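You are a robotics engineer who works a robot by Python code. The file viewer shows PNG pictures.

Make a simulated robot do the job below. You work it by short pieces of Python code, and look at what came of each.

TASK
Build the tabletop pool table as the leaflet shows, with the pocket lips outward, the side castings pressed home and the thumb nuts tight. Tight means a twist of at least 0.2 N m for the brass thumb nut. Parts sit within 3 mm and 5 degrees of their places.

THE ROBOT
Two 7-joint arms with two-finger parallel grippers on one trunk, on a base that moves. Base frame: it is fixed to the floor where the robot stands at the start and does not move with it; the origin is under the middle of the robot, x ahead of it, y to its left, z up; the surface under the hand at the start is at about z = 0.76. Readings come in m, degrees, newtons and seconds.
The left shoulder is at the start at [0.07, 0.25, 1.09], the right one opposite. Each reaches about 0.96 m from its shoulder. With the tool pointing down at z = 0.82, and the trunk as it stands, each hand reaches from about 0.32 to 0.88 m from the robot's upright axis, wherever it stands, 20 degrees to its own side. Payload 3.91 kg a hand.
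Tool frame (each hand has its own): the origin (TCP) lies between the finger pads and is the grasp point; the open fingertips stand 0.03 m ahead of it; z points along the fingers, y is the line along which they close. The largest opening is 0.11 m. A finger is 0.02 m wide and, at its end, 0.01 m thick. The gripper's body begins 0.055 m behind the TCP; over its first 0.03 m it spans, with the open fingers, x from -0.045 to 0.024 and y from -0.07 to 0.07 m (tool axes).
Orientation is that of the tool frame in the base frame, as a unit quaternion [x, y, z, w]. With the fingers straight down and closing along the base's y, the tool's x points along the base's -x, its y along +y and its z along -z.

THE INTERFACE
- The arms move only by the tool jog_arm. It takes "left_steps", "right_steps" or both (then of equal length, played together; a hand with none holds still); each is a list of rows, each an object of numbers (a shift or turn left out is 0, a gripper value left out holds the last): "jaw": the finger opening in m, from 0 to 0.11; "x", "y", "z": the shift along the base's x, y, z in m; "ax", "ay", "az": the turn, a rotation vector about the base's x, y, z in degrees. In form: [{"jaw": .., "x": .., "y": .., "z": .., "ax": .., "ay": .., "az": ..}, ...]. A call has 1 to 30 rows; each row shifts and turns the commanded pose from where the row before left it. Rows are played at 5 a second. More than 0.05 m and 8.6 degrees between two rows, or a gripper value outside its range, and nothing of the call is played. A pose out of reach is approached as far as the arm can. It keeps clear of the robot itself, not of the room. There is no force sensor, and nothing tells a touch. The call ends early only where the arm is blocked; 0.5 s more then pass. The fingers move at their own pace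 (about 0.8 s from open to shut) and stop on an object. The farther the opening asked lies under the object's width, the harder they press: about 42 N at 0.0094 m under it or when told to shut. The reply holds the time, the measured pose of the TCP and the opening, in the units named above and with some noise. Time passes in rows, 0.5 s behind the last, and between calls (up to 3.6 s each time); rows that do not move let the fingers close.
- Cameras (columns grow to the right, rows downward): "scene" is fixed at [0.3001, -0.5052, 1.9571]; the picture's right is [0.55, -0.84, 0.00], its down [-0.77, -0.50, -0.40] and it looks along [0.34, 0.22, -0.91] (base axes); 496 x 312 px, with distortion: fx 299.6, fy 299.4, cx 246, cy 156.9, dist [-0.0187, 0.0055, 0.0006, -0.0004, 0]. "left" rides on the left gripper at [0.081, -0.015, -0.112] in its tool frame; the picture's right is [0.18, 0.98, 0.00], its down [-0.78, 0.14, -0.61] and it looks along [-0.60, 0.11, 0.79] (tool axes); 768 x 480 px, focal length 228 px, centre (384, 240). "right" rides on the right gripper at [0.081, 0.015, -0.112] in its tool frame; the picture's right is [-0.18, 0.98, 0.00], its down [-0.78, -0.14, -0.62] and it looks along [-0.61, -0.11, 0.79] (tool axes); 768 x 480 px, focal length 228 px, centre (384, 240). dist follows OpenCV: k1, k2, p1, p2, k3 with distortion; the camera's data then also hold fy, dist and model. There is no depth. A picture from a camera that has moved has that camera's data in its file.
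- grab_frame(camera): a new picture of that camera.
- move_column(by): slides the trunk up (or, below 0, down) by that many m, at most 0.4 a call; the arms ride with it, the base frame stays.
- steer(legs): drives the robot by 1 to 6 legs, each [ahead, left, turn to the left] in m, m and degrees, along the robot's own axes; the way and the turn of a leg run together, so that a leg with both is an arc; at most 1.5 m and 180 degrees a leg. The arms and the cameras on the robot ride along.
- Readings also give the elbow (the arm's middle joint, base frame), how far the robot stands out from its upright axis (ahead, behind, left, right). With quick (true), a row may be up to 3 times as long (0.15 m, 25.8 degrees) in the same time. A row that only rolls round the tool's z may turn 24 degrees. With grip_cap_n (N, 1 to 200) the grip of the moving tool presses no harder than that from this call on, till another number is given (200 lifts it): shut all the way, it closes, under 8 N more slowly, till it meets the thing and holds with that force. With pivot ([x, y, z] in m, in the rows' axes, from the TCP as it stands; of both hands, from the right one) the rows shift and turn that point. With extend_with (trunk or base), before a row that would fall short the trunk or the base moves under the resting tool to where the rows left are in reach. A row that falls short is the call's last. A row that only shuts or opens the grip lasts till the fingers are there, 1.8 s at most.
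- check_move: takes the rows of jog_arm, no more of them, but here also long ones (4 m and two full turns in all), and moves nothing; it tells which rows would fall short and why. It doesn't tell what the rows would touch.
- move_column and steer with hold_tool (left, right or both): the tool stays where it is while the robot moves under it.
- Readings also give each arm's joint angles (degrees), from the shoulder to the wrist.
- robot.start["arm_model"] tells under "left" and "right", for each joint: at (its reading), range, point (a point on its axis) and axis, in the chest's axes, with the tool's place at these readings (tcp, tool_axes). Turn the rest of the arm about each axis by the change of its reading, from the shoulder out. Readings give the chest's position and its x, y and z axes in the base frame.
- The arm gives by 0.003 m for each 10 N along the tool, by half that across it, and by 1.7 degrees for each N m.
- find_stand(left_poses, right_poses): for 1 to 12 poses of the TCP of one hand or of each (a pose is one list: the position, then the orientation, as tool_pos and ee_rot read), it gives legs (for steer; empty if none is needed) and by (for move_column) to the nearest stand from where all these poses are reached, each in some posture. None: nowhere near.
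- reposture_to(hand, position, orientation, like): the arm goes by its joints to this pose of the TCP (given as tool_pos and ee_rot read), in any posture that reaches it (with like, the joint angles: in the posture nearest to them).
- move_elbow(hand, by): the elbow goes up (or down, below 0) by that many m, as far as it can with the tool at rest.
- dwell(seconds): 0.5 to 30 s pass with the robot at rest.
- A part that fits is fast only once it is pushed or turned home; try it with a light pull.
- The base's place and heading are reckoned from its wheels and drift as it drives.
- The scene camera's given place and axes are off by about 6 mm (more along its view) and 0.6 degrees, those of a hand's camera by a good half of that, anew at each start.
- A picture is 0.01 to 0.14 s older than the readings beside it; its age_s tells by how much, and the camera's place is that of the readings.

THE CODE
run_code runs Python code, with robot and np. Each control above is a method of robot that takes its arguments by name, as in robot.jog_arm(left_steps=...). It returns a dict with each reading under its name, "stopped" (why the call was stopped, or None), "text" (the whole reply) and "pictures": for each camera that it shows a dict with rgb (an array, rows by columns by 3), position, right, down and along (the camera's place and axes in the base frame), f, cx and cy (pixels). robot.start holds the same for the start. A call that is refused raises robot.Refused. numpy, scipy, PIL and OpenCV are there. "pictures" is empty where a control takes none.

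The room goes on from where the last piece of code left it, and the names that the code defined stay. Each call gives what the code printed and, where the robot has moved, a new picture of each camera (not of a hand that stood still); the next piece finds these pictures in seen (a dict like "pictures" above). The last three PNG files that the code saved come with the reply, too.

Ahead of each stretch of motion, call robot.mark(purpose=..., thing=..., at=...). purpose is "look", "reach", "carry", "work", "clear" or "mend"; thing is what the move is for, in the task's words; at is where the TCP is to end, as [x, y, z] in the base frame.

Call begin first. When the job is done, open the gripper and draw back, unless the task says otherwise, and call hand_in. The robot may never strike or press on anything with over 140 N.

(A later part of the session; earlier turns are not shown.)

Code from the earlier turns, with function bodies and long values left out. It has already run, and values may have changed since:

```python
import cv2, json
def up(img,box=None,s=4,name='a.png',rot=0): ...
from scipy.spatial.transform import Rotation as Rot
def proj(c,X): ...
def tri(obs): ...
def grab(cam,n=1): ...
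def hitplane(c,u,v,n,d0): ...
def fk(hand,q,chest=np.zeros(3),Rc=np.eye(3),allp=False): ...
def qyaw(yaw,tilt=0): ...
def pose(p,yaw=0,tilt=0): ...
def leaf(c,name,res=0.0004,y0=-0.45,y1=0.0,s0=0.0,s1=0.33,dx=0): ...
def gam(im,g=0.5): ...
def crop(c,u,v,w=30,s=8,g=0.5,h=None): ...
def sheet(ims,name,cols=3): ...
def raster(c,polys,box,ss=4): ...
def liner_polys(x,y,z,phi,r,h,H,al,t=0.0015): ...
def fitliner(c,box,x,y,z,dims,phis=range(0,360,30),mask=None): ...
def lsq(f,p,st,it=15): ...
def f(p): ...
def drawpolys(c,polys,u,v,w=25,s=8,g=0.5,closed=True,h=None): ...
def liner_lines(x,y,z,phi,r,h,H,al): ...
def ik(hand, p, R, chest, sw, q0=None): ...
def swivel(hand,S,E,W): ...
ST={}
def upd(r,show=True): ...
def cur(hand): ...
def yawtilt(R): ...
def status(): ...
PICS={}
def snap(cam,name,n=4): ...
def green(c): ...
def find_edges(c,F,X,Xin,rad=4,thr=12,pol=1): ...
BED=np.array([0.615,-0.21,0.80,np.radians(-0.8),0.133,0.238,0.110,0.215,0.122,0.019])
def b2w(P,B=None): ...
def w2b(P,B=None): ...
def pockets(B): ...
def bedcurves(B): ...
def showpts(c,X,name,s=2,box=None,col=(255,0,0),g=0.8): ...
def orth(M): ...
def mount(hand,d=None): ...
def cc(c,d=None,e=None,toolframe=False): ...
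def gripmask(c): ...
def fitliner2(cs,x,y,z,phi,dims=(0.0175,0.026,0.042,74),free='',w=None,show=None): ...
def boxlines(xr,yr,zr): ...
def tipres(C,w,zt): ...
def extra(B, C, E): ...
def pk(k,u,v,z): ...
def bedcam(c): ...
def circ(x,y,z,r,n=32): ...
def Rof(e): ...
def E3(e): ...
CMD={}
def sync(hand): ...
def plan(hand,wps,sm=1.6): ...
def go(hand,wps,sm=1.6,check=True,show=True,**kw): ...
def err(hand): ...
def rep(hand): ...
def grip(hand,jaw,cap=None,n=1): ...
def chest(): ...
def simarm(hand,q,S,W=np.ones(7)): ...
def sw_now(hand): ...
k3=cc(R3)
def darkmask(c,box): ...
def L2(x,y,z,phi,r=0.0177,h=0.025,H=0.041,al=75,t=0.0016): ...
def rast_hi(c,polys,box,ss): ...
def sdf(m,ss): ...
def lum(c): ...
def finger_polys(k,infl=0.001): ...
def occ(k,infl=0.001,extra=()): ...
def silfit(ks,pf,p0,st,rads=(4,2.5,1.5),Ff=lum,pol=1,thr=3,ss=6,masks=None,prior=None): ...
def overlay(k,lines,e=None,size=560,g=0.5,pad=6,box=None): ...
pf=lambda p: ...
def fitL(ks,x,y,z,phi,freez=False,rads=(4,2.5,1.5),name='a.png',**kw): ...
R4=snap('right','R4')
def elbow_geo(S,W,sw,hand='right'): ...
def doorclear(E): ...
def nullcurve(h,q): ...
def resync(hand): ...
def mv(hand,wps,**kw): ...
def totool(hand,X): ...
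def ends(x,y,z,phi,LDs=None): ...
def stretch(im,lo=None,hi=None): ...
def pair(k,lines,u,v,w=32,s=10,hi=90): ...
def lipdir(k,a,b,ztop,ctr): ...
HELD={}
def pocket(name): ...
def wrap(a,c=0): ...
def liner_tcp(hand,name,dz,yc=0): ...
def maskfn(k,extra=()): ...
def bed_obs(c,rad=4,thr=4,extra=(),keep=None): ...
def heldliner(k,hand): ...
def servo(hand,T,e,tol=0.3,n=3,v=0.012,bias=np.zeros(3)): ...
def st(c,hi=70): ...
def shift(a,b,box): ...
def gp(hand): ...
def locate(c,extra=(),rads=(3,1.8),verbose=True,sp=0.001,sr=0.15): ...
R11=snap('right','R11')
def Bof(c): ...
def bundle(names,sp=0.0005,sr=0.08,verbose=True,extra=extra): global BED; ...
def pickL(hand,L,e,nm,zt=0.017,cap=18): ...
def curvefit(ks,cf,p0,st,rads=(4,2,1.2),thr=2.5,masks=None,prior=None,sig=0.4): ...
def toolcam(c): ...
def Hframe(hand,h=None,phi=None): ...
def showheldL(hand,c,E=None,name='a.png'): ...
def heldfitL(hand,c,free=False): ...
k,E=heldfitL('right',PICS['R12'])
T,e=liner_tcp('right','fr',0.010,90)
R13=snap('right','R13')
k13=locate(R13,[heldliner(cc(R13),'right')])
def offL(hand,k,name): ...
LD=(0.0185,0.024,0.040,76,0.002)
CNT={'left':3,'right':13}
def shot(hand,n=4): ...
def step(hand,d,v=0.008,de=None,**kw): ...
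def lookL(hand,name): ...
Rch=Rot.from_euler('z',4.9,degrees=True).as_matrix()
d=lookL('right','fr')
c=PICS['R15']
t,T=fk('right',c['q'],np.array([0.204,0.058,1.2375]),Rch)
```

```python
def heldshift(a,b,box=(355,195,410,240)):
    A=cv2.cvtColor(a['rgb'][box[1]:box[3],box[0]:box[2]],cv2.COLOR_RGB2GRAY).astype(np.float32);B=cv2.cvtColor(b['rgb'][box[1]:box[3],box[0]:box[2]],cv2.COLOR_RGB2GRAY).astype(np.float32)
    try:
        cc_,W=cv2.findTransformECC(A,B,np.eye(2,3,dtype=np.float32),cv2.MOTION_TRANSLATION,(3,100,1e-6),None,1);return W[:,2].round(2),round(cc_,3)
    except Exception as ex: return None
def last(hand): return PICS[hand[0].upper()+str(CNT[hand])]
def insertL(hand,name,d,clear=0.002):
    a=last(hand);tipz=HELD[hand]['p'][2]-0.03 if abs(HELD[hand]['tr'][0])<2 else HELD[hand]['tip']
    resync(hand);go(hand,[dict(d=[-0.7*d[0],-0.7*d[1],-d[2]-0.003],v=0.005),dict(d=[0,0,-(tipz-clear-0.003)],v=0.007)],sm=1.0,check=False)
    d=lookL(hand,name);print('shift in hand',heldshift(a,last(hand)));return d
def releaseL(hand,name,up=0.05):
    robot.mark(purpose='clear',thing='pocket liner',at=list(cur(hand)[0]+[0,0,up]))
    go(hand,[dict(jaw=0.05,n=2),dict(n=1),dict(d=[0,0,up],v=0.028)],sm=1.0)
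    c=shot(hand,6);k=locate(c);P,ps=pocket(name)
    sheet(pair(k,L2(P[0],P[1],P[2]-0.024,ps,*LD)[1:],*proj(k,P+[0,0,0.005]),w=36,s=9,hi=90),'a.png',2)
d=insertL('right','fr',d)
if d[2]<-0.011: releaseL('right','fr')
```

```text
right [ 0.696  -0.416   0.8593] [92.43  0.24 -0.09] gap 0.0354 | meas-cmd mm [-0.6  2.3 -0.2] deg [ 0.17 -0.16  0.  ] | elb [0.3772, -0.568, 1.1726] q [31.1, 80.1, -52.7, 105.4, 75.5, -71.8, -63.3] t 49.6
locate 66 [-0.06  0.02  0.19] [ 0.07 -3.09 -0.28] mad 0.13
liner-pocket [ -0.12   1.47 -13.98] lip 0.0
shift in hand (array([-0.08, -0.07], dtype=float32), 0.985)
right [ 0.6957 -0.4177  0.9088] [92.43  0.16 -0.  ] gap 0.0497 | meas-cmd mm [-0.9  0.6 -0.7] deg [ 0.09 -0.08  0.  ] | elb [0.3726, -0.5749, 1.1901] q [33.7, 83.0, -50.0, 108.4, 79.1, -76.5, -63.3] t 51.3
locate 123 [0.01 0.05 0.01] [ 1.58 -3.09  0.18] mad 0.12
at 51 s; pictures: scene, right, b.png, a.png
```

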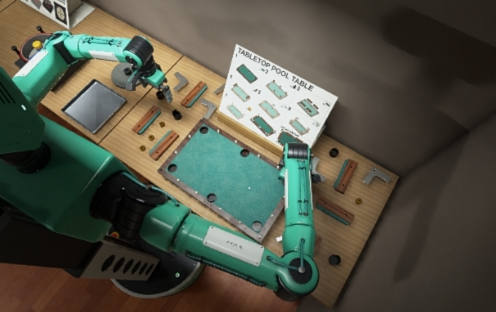

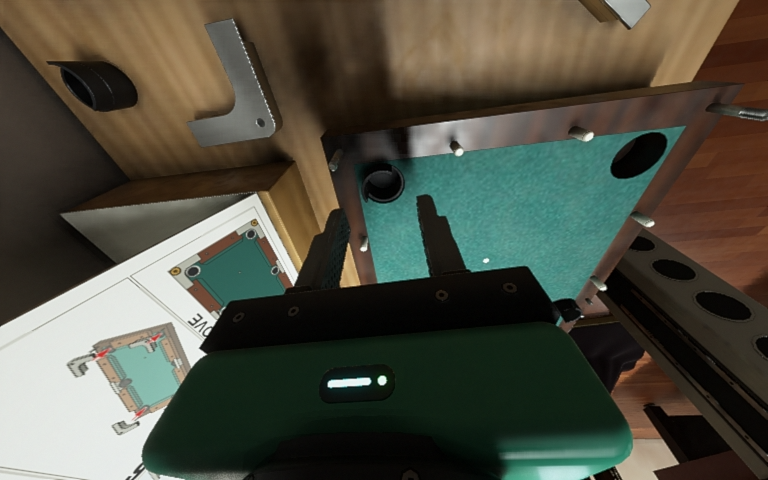

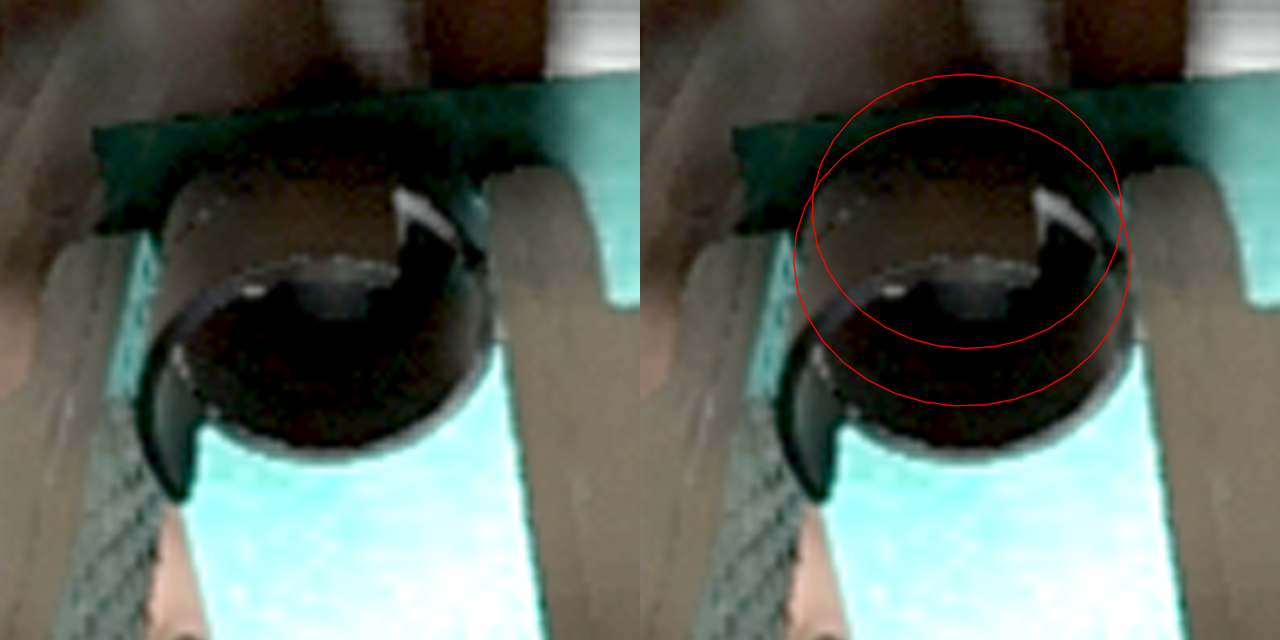

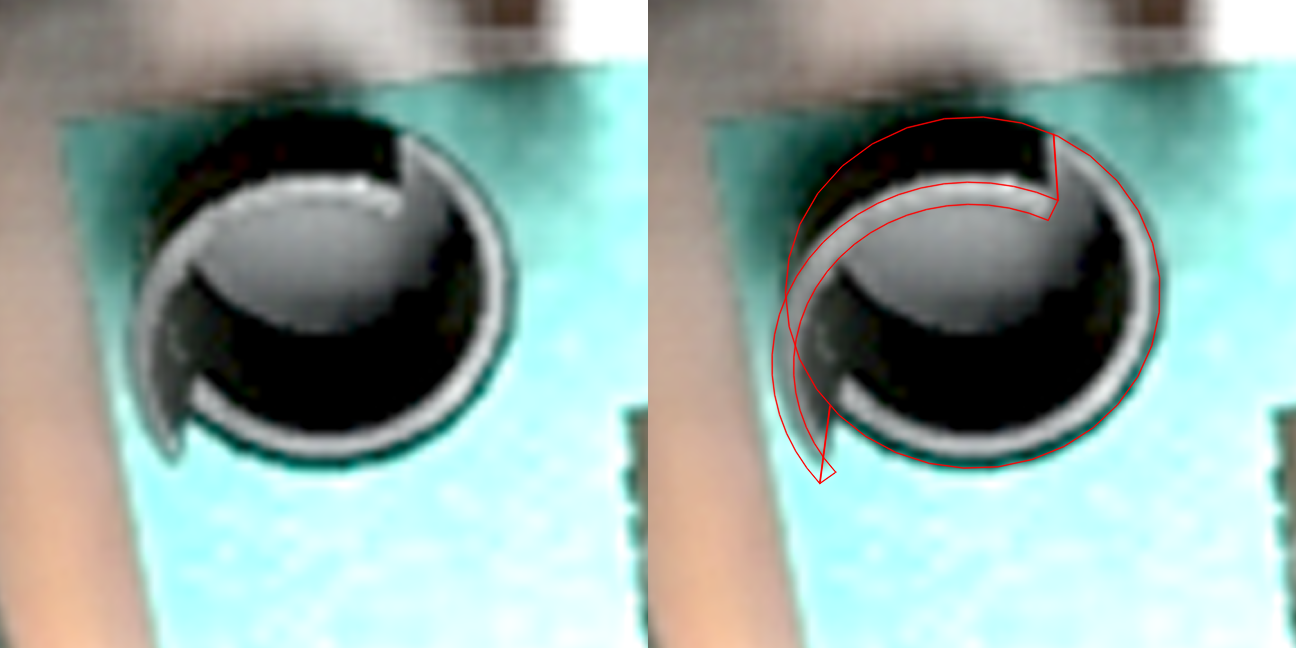

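```python
R17=last('right');names=['R0','L0','R1','R2','L1','R3','R6','R9','R10','R11','L3','R13','R15','R17']
bundle(names,sp=0.0007)
kt=toolcam(R17)
for uv in[(230,301),(528,267),(201,350),(559,322),(143,460),(633,445),(185,385),(575,335)]: print(uv,[hitplane(kt,*uv,np.array([1.,0,0]),x).round(3) for x in(0.015,0.024,0.032)])
k17=cc(R17);k11=cc(R11);k12=cc(PICS['R12']);k4=cc(R4);k13=cc(R13)
print('sheet corner',tri([(k11,547,174),(k17,256.5,193.5),(k13,245,212.5)]))
print('stand front bottom',tri([(k11,499,137),(k17,295,161),(k13,287.5,173.5)]))
print('stand back corner',tri([(k17,61,213),(k13,33,235),(k11,655,284)]))
print('stand back bottom',tri([(k17,130,183.5),(k13,113,191),(k11,596,240)]))
print('room corner',pk(k4,692,315,0.7585),pk(k3,597,332,0.7585))
print('bench ends',pk(k11,16,195,0.7585),pk(k11,240,287,0.7585),pk(k17,0,12,0.7585),pk(k17,120,178,0.7585))
up(gam(R17['rgb'],0.6),(0,0,384,300),3,'a.png');up(gam(R11['rgb'],0.6),(0,100,768,480),1.8,'b.png')
```

```text
BED [ 596.1 -210.   828.   -23.6  127.8  226.   104.9  205.3  114.2   18.7] yaw -1.35 sd [0.4 0.4 0.5 1.4 0.1 0.2 0.1 0.2 0.2 0. ]
left [0.08 0.22 0.18] [-0.2  1.8  0.6] sd [0.1  0.18 0.08] [0.6 0.4 0.6]
right [0.31 0.02 0.26] [2.4 2.6 3.3] sd [0.04 0.04 0.07] [0.3 0.2 0.4]
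shift {0: array([0.3, 0.5, 2.7]), 1: array([ 0.3, -0.2,  0.1])}
R0 287 mad 0.20 [ 0.04  0.03 -0.01] [0.68 1.01 0.5 ]
L0 107 mad 0.10 [-0.1   0.04 -0.09] [-0.98 -0.7   0.76]
R1 172 mad 0.18 [-0.06 -0.01  0.02] [ 0.29 -0.32 -0.87]
R2 174 mad 0.20 [-0.05  0.02  0.03] [-0.33  0.2  -0.29]
L1 105 mad 0.12 [ 0.07 -0.01  0.04] [ 0.26  0.36 -0.5 ]
R3 63 mad 0.20 [0.01 0.01 0.02] [0.   0.17 0.14]
R6 145 mad 0.14 [ 0.04  0.03 -0.07] [ 0.99 -0.27  0.83]
R9 144 mad 0.15 [ 0.01  0.01 -0.04] [-0.78 -0.64  1.06]
R10 36 mad 0.30 [-0.01 -0.    0.03] [-0.14  0.18 -0.38]
R11 38 mad 0.26 [-0.01  0.    0.01] [-0.48  1.09 -0.93]
L3 106 mad 0.11 [ 0.04 -0.01  0.03] [ 0.06  0.63 -0.3 ]
R13 88 mad 0.10 [ 0.02  0.01 -0.04] [ 0.37 -0.18 -0.09]
R15 91 mad 0.12 [ 0.01 -0.01  0.03] [-0.73 -0.33 -0.25]
R17 123 mad 0.09 [ 0.01  0.02 -0.  ] [ 0.78 -1.2   0.32]
(230, 301) [array([ 0.015, -0.063, -0.047]), array([ 0.024, -0.053, -0.056]), array([ 0.032, -0.043, -0.063])]
(528, 267) [array([ 0.015,  0.059, -0.048]), array([ 0.024,  0.053, -0.056]), array([ 0.032,  0.048, -0.063])]
(201, 350) [array([ 0.015, -0.062, -0.069]), array([ 0.024, -0.052, -0.074]), array([ 0.032, -0.042, -0.079])]
(559, 322) [array([ 0.015,  0.057, -0.071]), array([ 0.024,  0.052, -0.076]), array([ 0.032,  0.047, -0.08 ])]
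(143, 460) [array([ 0.015, -0.058, -0.098]), array([ 0.024, -0.048, -0.099]), array([ 0.032, -0.04 , -0.1  ])]
(633, 445) [array([ 0.015,  0.055, -0.098]), array([ 0.024,  0.05 , -0.099]), array([ 0.032,  0.046, -0.101])]
(185, 385) [array([ 0.015, -0.06 , -0.08 ]), array([ 0.024, -0.05 , -0.084]), array([ 0.032, -0.041, -0.087])]
(575, 335) [array([ 0.015,  0.059, -0.075]), array([ 0.024,  0.053, -0.079]), array([ 0.032,  0.048, -0.083])]
sheet corner (array([ 0.80282076, -0.43049895,  0.84179253]), [array([-0.6, -0.4]), array([-0.2,  0. ]), array([-0.3,  0.3])])
stand front bottom (array([ 0.7953828 , -0.42954505,  0.76452967]), [array([-1.5, -0.5]), array([-1.4,  0.6]), array([0.4, 0.2])])
stand back corner (array([ 0.99439419, -0.43410408,  0.84053902]), [array([-1.6,  2.7]), array([-1.2, -0.1]), array([-4. , -1.6])])
stand back bottom (array([ 0.98607422, -0.43705524,  0.77334749]), [array([-0.8, -2.5]), array([-0.8,  3. ]), array([-0.8, -0.9])])
room corner [ 1.074  -0.8022  0.7585] [ 0.996  -0.8102  0.7585]
bench ends [ 0.3969 -0.7895  0.7585] [ 0.6505 -0.8077  0.7585] [ 0.9885 -0.578   0.7585] [ 1.0123 -0.438   0.7585]
at 51 s; pictures: a.png, b.png
```

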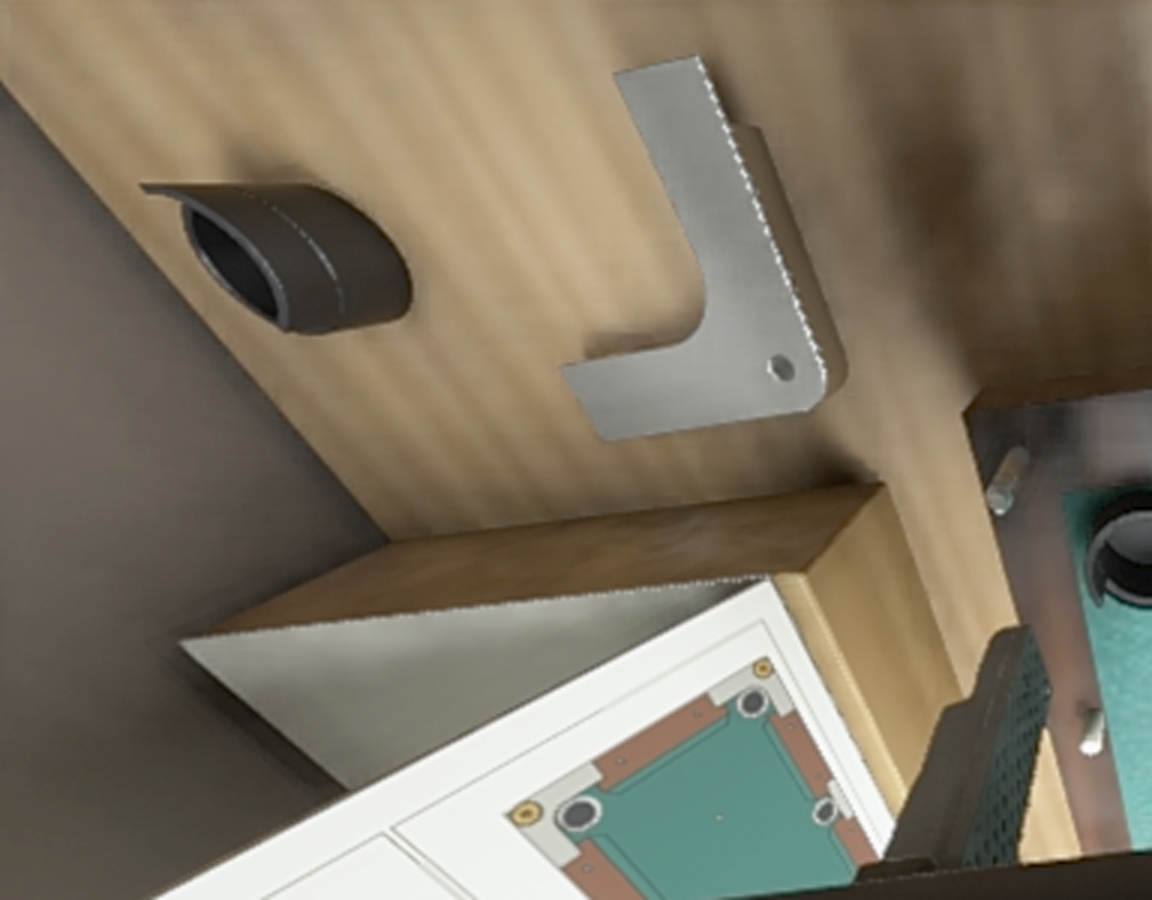

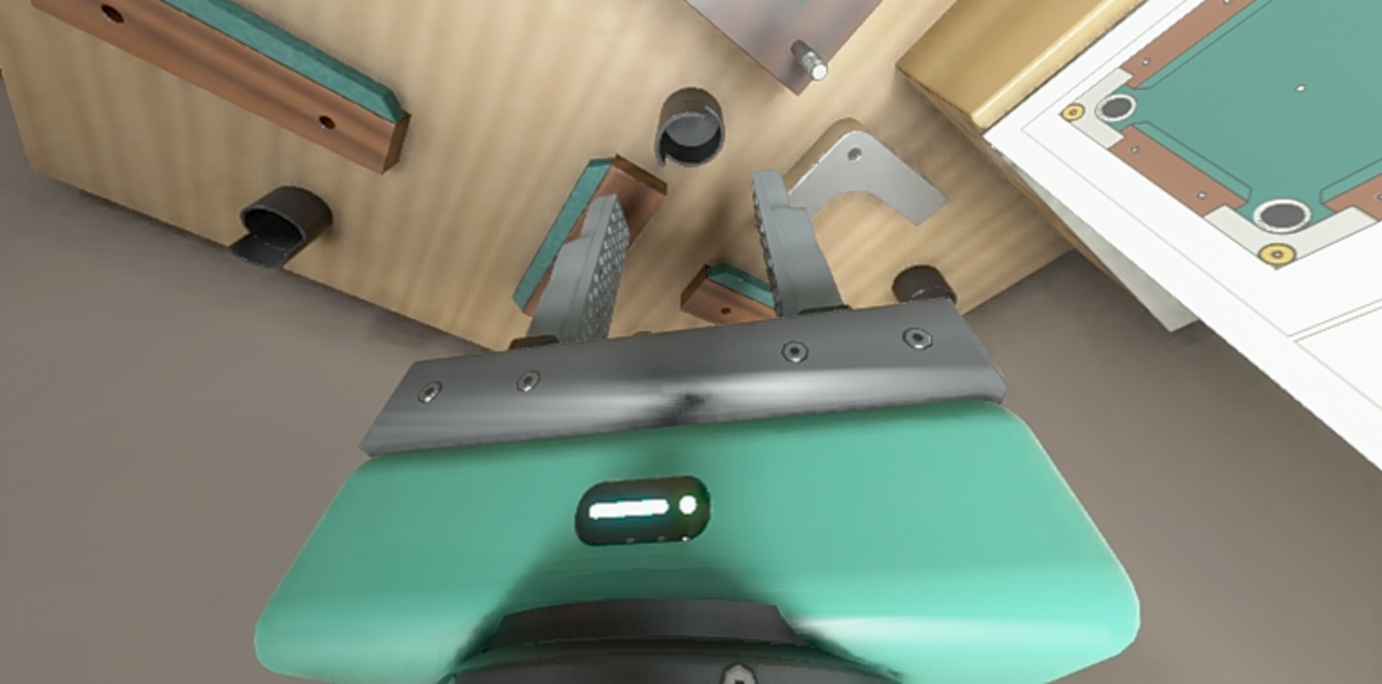

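```python
RY=Rot.from_euler('z',BED[3])
def boxpts(xr,yr,zr,st=0.012):
    g=np.meshgrid(*[np.linspace(a,b,max(2,int(abs(b-a)/st)+2)) for a,b in(xr,yr,zr)]);return np.stack([a.ravel() for a in g],1)
def handpts(hand,jaw):
    g=jaw/2;sg=1 if hand=='right' else -1;P={}
    P['tip']=np.concatenate([boxpts((-.0095,.0095),(s*g,s*(g+.010)),(.008,.03),.006) for s in(1,-1)])
    P['finger']=np.concatenate([boxpts((-.012,.012),(s*g,s*(g+.017)),(-.055,.008)) for s in(1,-1)])
    P['body']=boxpts((-.045,.026),(-max(.055,g+.017),max(.055,g+.017)),(-.12,-.055))
    P['cam']=boxpts((.06,.11),(sg*.015-.03,sg*.015+.03),(-.145,-.095))
    return P
def sdbox(P,lo,hi):
    d=np.maximum(np.array(lo)-P,P-np.array(hi));return np.linalg.norm(np.maximum(d,0),axis=1)+np.minimum(d.max(1),0)
OBST={}
def envd(X):
    Q=w2b(X);o={}
    o['bed']=sdbox(Q,(-.149,-.25,-.07),(.149,.25,0))
    A=np.abs(Q);A[:,2]=Q[:,2]
    o['stud']=sdbox(A,(.134,.235,0),(.14,.241,.034))
    o['dowel']=np.minimum.reduce([sdbox(A,(x-.004,y-.004,0),(x+.004,y+.004,.017)) for x,y in((.132,.057),(.132,.147),(.045,.232))]+[sdbox(A,(.139,.012,0),(.143,.016,.009))])
    o['leaflet']=np.maximum(sdbox(Q,(.202,-.218,-.07),(.41,.212,.29)),((.212+.577*(Q[:,2]-.014))-Q[:,0])*0.866*(Q[:,2]>0.014)-9*(Q[:,2]<=0.014))
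    o['back']=0.402-Q[:,0];o['wall']=Q[:,1]+0.583;o['bench']=np.where(X[:,0]>0.38,X[:,2]-0.758,9)
    o['door']=np.hypot(np.maximum(X[:,0]-0.21,0),np.maximum(X[:,1]+0.672,0))
    for n,(c,yaw,h) in OBST.items(): o[n]=sdbox(Rot.from_euler('z',-yaw,degrees=True).apply(X-c),-np.array(h),h)
    return o
def clear(hand,S,thr=0.02):
    res={};ch=chest();hd=np.radians(ST['robot x, y, heading'][2]);sh=ch+Rot.from_euler('z',hd).apply([0.066,0.25 if hand=='left' else -0.25,0])
    for i,s in enumerate(np.atleast_2d(S)):
        R=Rof(s[3:6]);parts={n:(R.apply(P)+s[:3],0) for n,P in handpts(hand,s[6]).items()}
        W=s[:3]+R.apply([0,0,-0.19]);parts['wrist']=(np.array([W,s[:3]+R.apply([0,0,-0.14])]),0.058)
        Es=[elbow_geo(sh,W,sw,hand) for sw in(70,85,100)]
        if Es[0] is not None: parts['elbow']=(np.array(Es),0.065);parts['fore']=(np.concatenate([np.linspace(E,W,8)[1:-1] for E in Es]),0.05)
        for n,(X,r) in parts.items():
            for o,d in envd(X).items():
                m=d.min()-r
                if m<thr and m<res.get((n,o),(9,))[0]: res[(n,o)]=(round(m*1e3,1)/1e3,i)
    print('clear:',{f'{a}-{b}':(round(v[0]*1e3,1),v[1]) for (a,b),v in res.items()},'of',len(np.atleast_2d(S)));return res
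def mv(hand,wps,minc=0.0,**kw):
    resync(hand);rows,S=plan(hand,wps,kw.get('sm',1.6));res=clear(hand,S)
    if any(v[0]<minc and v[1]>0 for v in res.values()): raise RuntimeError('too close')
    return go(hand,wps,**kw)
LD=(0.0182,0.024,0.040,76,0.002)
Rd=fitL([k17,cc(R13)],0.9397,-0.5216,0.759,210,freez=True,name='b.png')
def gpose(L,e,zt):
    R=Rof(E3(e));zax=R.apply([0,0,1]);T=np.array([L[0],L[1],L[2]+zt])-0.03*zax;T[:2]+=(zax[:2]/-zax[2])*0.006;return T,zax
T,zax=gpose(Rd,[0,15],0.0185);print(T)
robot.mark(purpose='reach',thing='pocket liner',at=list(T))
mv('right',[dict(p=[0.72,-0.49,0.92],e=[70,0]),dict(p=[0.84,-0.54,0.905],e=[15,12]),dict(p=T-0.045*zax,e=[0,15],jaw=0.052,v=0.03)])
c=shot('right');Rd=fitL([cc(c)],*Rd,name='a.png',thr=2)
```

```text
liner [ 936.3 -520.6  202.2  761.1] (0.33, 448)
[ 0.93018478 -0.52063816  0.8085858 ]
clear: {} of 16
right [ 0.9204 -0.521   0.8506] [ 0.35 14.59 -0.05] gap 0.0525 | meas-cmd mm [ 1.9 -0.4 -1.5] deg [-0.04  0.41  0.34] | elb [0.501, -0.4885, 1.0874] q [48.0, 55.7, -46.3, 56.7, 68.2, -68.7, -2.3] t 54.9
liner [ 938.9 -520.2  186.9] (0.37, 155)
at 55 s; pictures: scene, right, b.png, a.png
```

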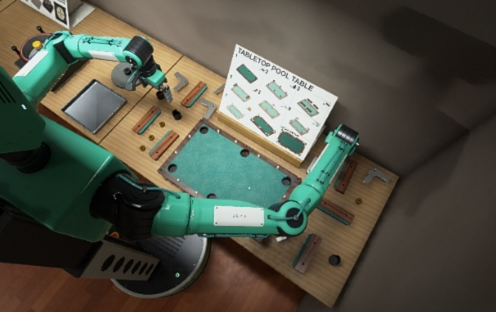

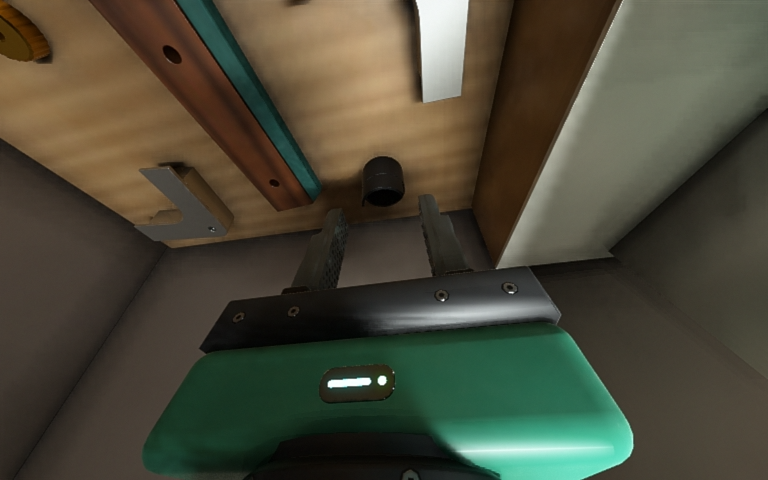

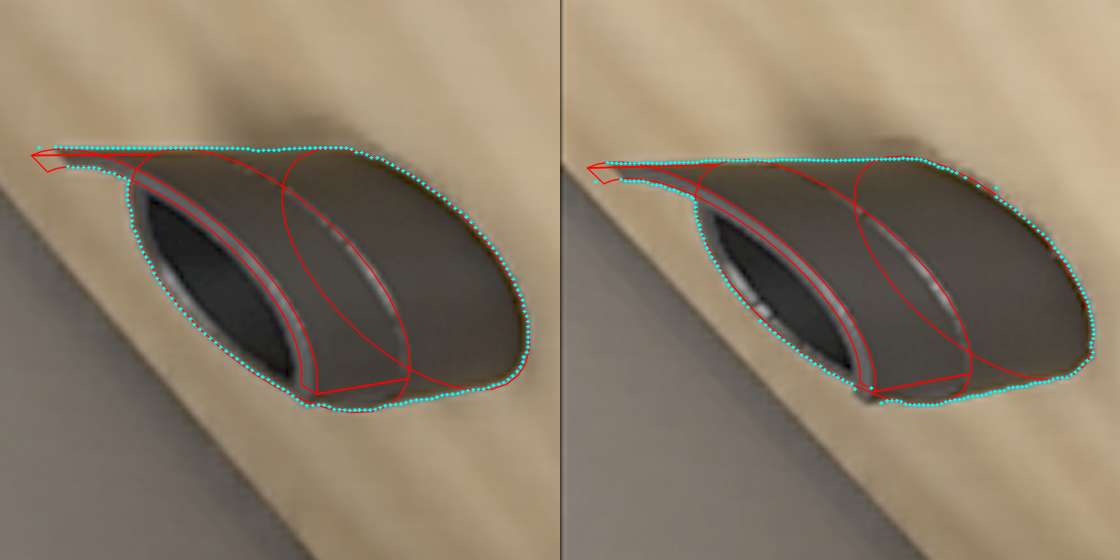

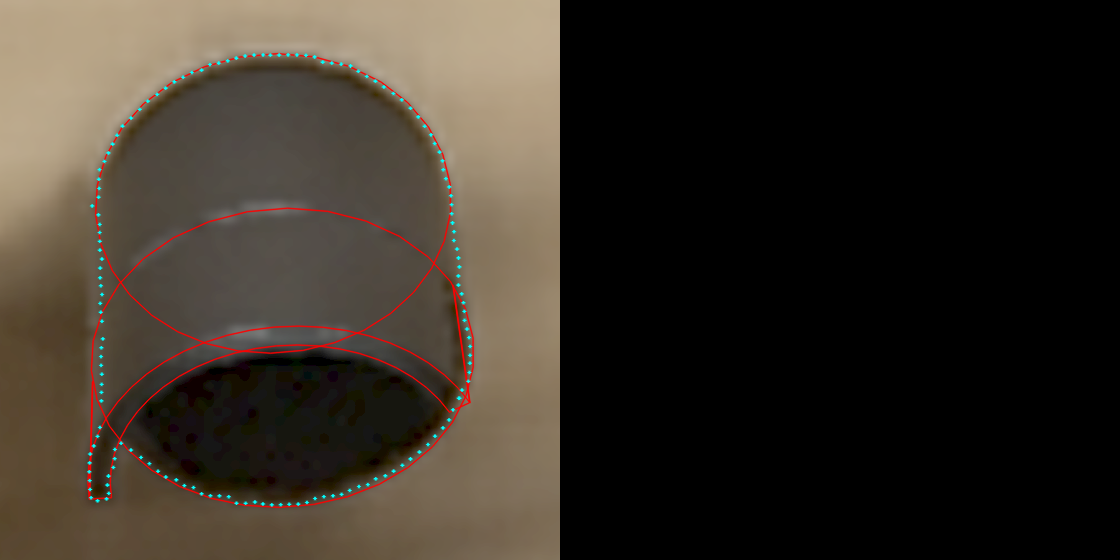

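```python
R18=last('right');k18=cc(R18)
a=fitL([k17,cc(R13)],0.9363,-0.5206,0.7605,190,rads=(1.5,1.2),name='b.png')
Rd=fitL([k18],0.939,-0.5202,0.760,189,rads=(2,1.5),name=None,thr=2)
Rd[3]=(Rd[3]+a[3])/2
def pickL(hand,L,e,zt=0.017,cap=18):
    e=E3(e);T,zax=gpose(L,e,zt)
    mv(hand,[dict(p=T,e=e,v=0.02)])
    grip(hand,0.0,cap=cap)
    c=shot(hand,8);k=cc(c);p,R=k['tp'];h=R.inv().apply(L[:3]-p);print('in hand (before closing)',(h*1e3).round(1));h[1]=-0.0005*(hand=='right')
    yt=yawtilt(R);tip=min((R.apply([sx*0.0092,0,0.03])+p)[2] for sx in(1,-1))-L[2]
    HELD[hand]=dict(p=h,phi=L[3]-yt[0],tr=yt[1:],tip=tip)
    k,E=heldfitL(hand,c);showheldL(hand,c,E);print(HELD[hand])
pickL('right',Rd,[0,15],0.018)
```

```text
liner [ 937.1 -520.7  190.9] (0.33, 461)
liner [ 939.5 -520.4  188.9] (0.21, 155)
clear: {'tip-bench': (np.float64(17.5), 4)} of 5
right [ 0.9321 -0.522   0.8089] [-0.12 15.29  0.02] gap 0.0525 | meas-cmd mm [-1.3 -1.6  1.9] deg [ 0.01 -0.29 -0.11] | elb [0.5202, -0.4673, 1.0725] q [47.9, 50.8, -46.3, 48.3, 67.0, -64.2, -5.8] t 56.1
right [ 0.9321 -0.5223  0.8088] [-0.25 15.06  0.15] gap 0.0357 | meas-cmd mm [-1.3 -1.9  1.8] deg [ 0.14 -0.06 -0.21] | elb [0.5247, -0.4672, 1.0704] q [48.2, 50.6, -46.2, 47.6, 67.2, -64.6, -6.3] t 57.5
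in hand (before closing) [ 5.5  1.8 49.1]
in hand [ 5.45 -0.58 49.07] r 18.33 (0.11, 76)
{'p': array([ 0.00545079, -0.00057772,  0.04907377]), 'phi': np.float64(190.15384859300673), 'tr': array([15.06,  0.15]), 'tip': np.float64(0.01744002633983388)}
at 58 s; pictures: scene, right, b.png, a.png
```

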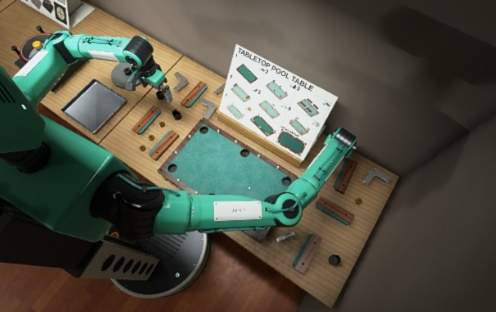

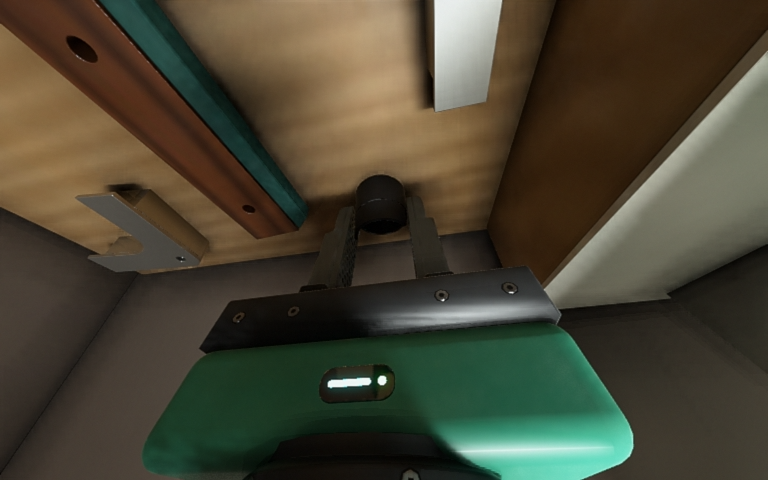

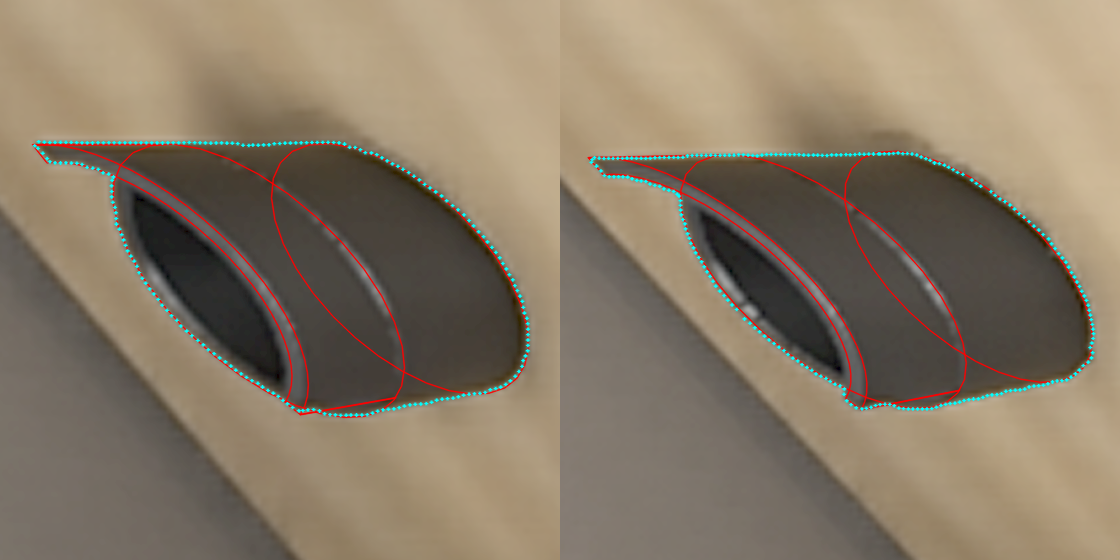

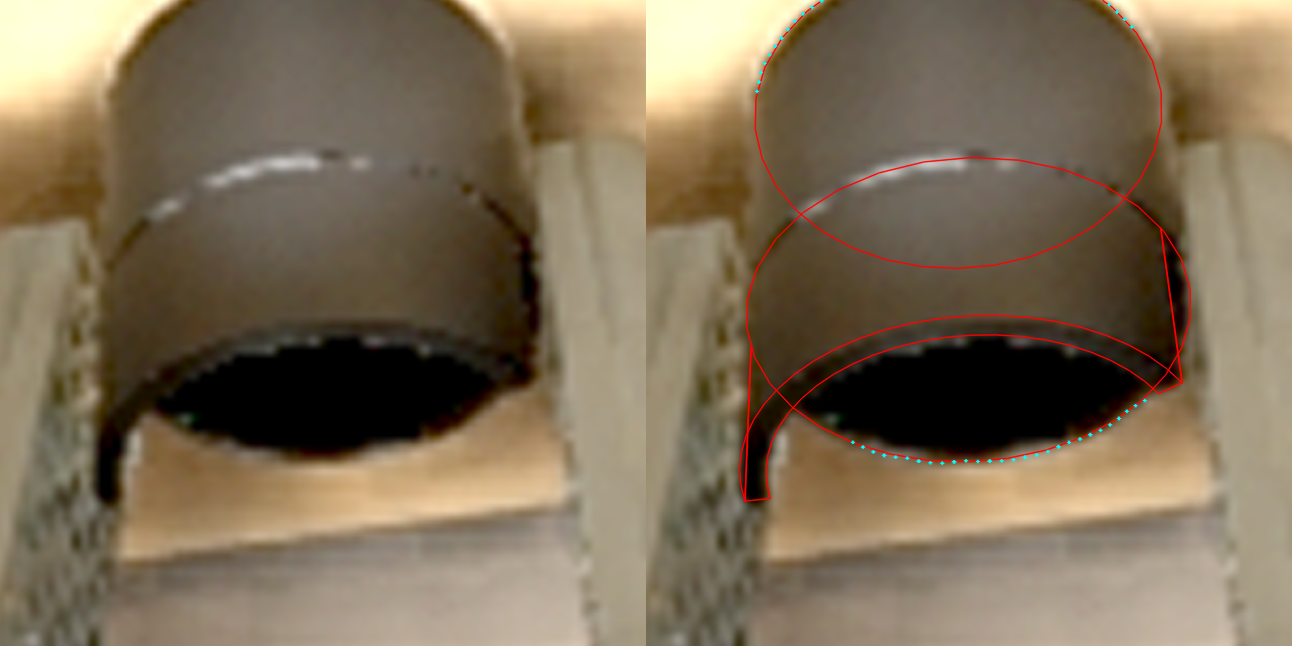

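```python
T,e=liner_tcp('right','nr',0.008,0);print(T,e)
robot.mark(purpose='carry',thing='pocket liner',at=list(T-[0,0,0.022]))
mv('right',[dict(d=[-0.012,0,0.05],v=0.03),dict(p=[0.80,-0.53,0.915],e=[8,15]),dict(p=[0.60,-0.49,0.925],e=[24,15]),dict(p=T+[0.004,-0.002,0.035],e=e),dict(p=T,e=e,v=0.012)])
d=lookL('right','nr')
```

```text
[ 0.47993947 -0.41660184  0.8848352 ] [33.49147546 15.06        0.15      ]
clear: {'tip-bench': (np.float64(19.3), 0)} of 20
right [ 0.481  -0.4153  0.8871] [33.28 15.56  0.27] gap 0.0357 | meas-cmd mm [1.1 1.3 2.3] deg [ 0.37 -0.35 -0.18] | elb [0.2628, -0.5582, 1.3776] q [24.2, 115.5, -81.1, 134.1, 62.1, -20.4, 8.2] t 61.8
locate 95 [-0.17  0.07 -0.13] [-0.48 -0.45 -0.67] mad 0.14
liner-pocket [0.84 0.99 9.64] lip -0.3
at 62 s; pictures: scene, right, b.png
```

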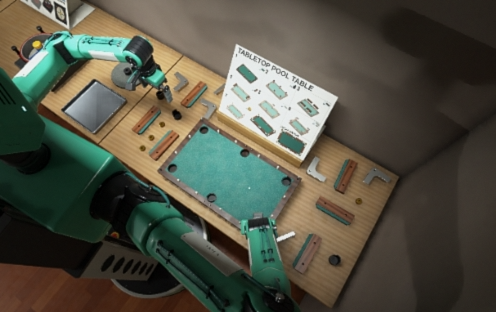

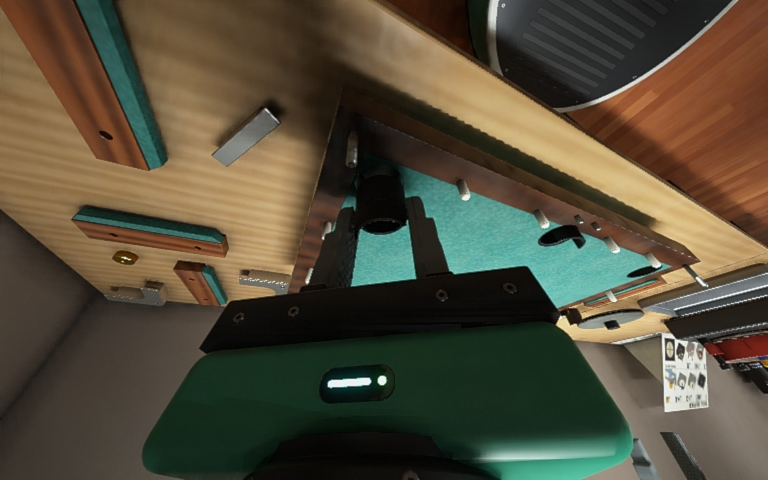

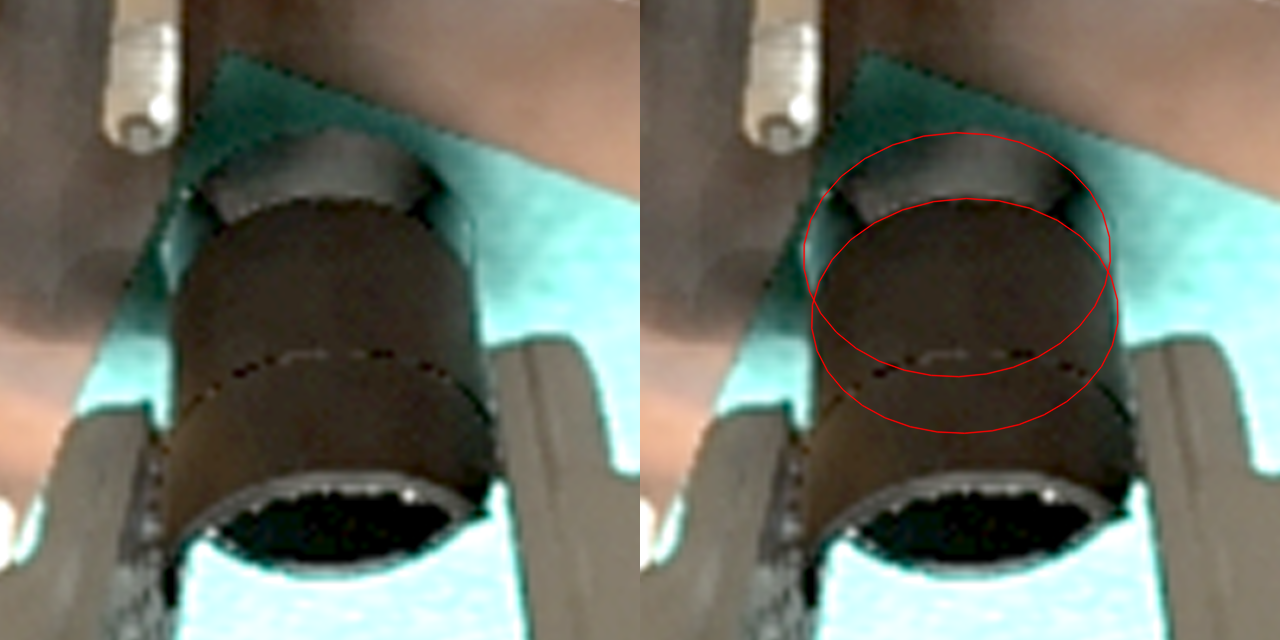

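```python
def centreL(hand,name,d,tol=0.75,de=None):
    step(hand,[-d[0],-d[1],0.0028-d[2]],de=de);d=lookL(hand,name)
    for i in range(2):
        if np.linalg.norm(d[:2])*1e3<tol: break
        step(hand,[-0.85*d[0],-0.85*d[1],min(0,0.002-d[2])]);d=lookL(hand,name)
    return d
d=centreL('right','nr',d,de=np.array([0.3,-0.4,0]))
if np.linalg.norm(d[:2])<0.0009:
    d=insertL('right','nr',d,0.003)
    if d[2]<-0.011: releaseL('right','nr')
```

```text
right [ 0.4794 -0.4158  0.8788] [33.74 14.83  0.19] gap 0.0357 | meas-cmd mm [-0.8  0.5 -1.5] deg [-0.25  0.23  0.14] | elb [0.2628, -0.5602, 1.3701] q [24.1, 114.4, -81.5, 133.5, 60.9, -20.8, 8.7] t 62.6
locate 85 [ 0.04 -0.02 -0.11] [ 0.05 -0.36  0.08] mad 0.1
liner-pocket [-0.67  0.41  2.02] lip 0.1
right [ 0.4812 -0.4162  0.8794] [33.74 14.93  0.15] gap 0.0357 | meas-cmd mm [ 1.2 -0.1  0.6] deg [ 0.03 -0.11 -0.01] | elb [0.2637, -0.5624, 1.37] q [24.0, 114.4, -81.4, 133.4, 61.1, -20.7, 8.4] t 63.2
locate 88 [ 0.    0.03 -0.07] [-1.31 -0.23 -0.67] mad 0.11
liner-pocket [-0.18  0.14  1.88] lip 0.2
right [ 0.4809 -0.4169  0.8637] [33.74 14.93  0.15] gap 0.0357 | meas-cmd mm [-0.4 -0.6  0.6] deg [ 0.01 -0.    0.  ] | elb [0.2689, -0.5671, 1.3556] q [25.2, 112.1, -83.6, 132.1, 57.1, -21.0, 11.4] t 64.4
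locate 80 [-0.01  0.   -0.1 ] [-0.67  0.58 -0.31] mad 0.11
liner-pocket [  0.18   0.23 -13.46] lip 0.2
shift in hand (array([-0.03, -0.02], dtype=float32), 0.993)
right [ 0.482  -0.4166  0.9141] [33.74 14.83  0.19] gap 0.0495 | meas-cmd mm [ 0.7 -0.3  1. ] deg [-0.03  0.11  0.01] | elb [0.258, -0.5445, 1.4078] q [22.1, 119.5, -77.1, 135.7, 71.2, -20.3, 1.0] t 66.1
locate 117 [ 0.07  0.05 -0.07] [-1.29 -0.49  0.31] mad 0.13
at 66 s; pictures: scene, right, b.png, a.png
```

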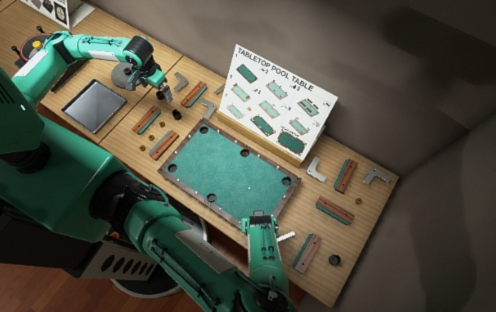

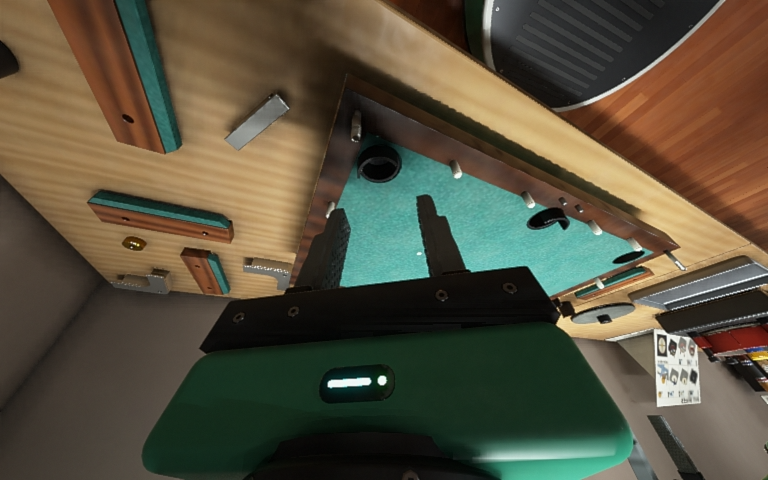

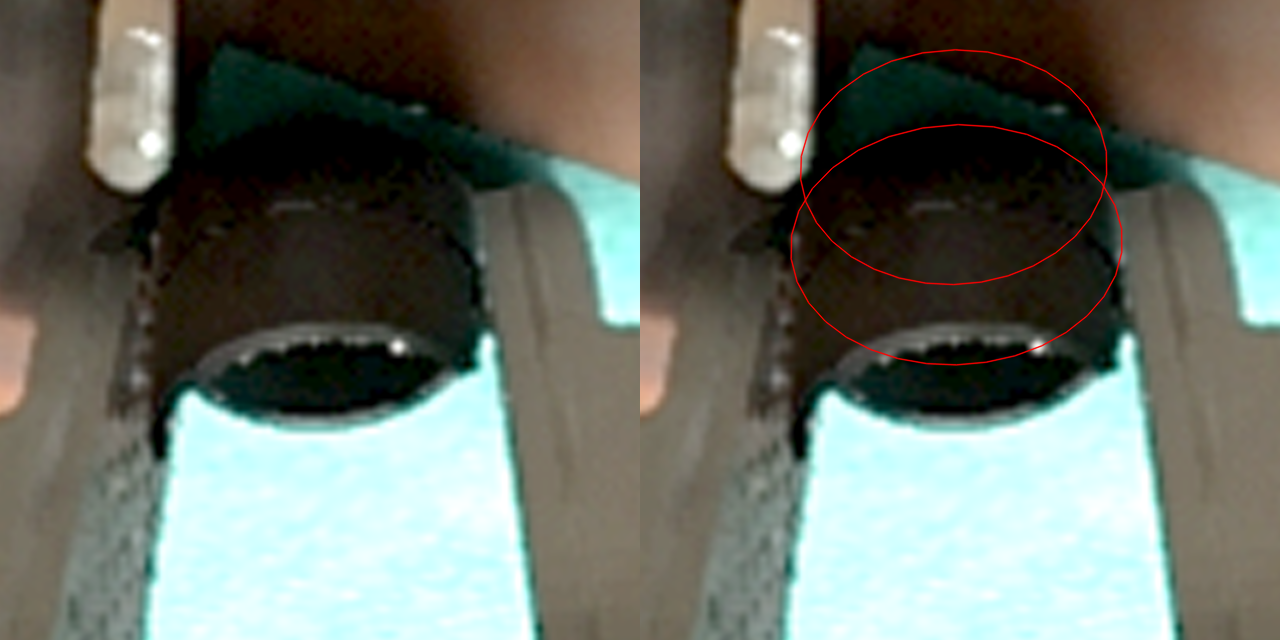

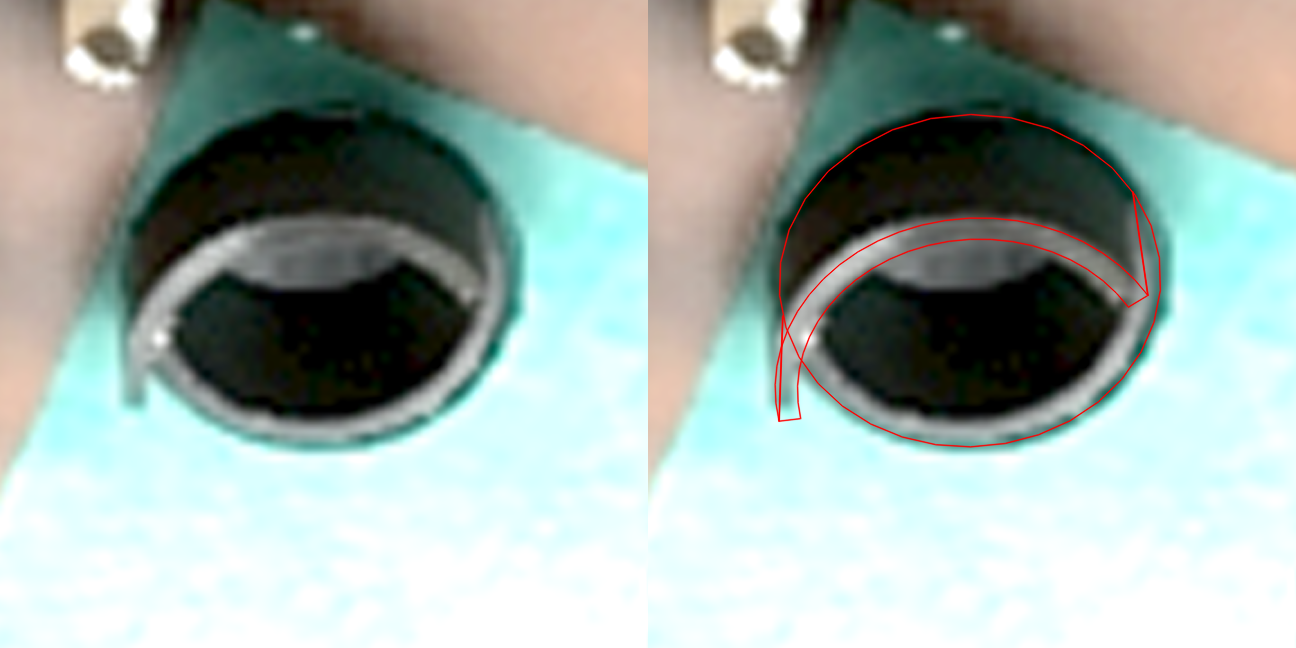

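```python
import inspect
def clear(hand,S,thr=0.02):
    res={};ch=chest();hd=np.radians(ST['robot x, y, heading'][2]);sh=ch+Rot.from_euler('z',hd).apply([0.066,0.25 if hand=='left' else -0.25,0])
    for i,s in enumerate(np.atleast_2d(S)):
        R=Rof(s[3:6]);parts={n:(R.apply(P)+s[:3],0) for n,P in handpts(hand,s[6]).items()}
        W=s[:3]+R.apply([0,0,-0.19]);parts['wrist']=(np.array([W,s[:3]+R.apply([0,0,-0.14])]),0.058)
        Es=[elbow_geo(sh,W,sw,hand) for sw in(70,85,100,115,130)]
        if Es[0] is not None: parts['elbow']=(np.array(Es),0.07);parts['fore']=(np.concatenate([np.linspace(E,W,8)[1:-1] for E in Es]),0.05)
        for n,(X,r) in parts.items():
            for o,d in envd(X).items():
                m=float(d.min()-r)
                if m<(0.05 if n=='elbow' else thr) and m<res.get((n,o),(9,))[0]: res[(n,o)]=(m,i)
    print('clear:',{f'{a}-{b}':(round(v[0]*1e3,1),v[1]) for (a,b),v in res.items()},'of',len(np.atleast_2d(S)));return res
Rc=fitL([cc(PICS['R12']),cc(R11)],0.5466,-0.720,0.7595,-65,name='b.png',thr=2)
T,zax=gpose(Rc,[-78,12],0.0175)
robot.mark(purpose='reach',thing='pocket liner',at=list(T))
mv('right',[dict(p=[0.505,-0.46,0.925],e=[15,14]),dict(p=[0.54,-0.64,0.90],e=[-60,12]),dict(p=T-0.04*zax,e=[-78,12],jaw=0.052,v=0.03)])
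c=shot('right');Rc=fitL([cc(c)],*Rc,name='a.png',thr=2)
```

```text
liner [ 544.  -718.8  -61.9] (0.53, 315)
clear: {'elbow-door': (21.7, 16)} of 18
right [ 0.5402 -0.7051  0.8431] [-77.9   11.91  -0.12] gap 0.0512 | meas-cmd mm [-1.1  0.7 -2.4] deg [0.06 0.13 0.07] | elb [0.2893, -0.5811, 1.3025] q [29.6, 103.2, -79.5, 89.7, 89.9, -37.7, 76.2] t 70.0
liner [ 543.9 -721.   -63.8] (0.35, 170)
at 70 s; pictures: scene, right, b.png, a.png
```

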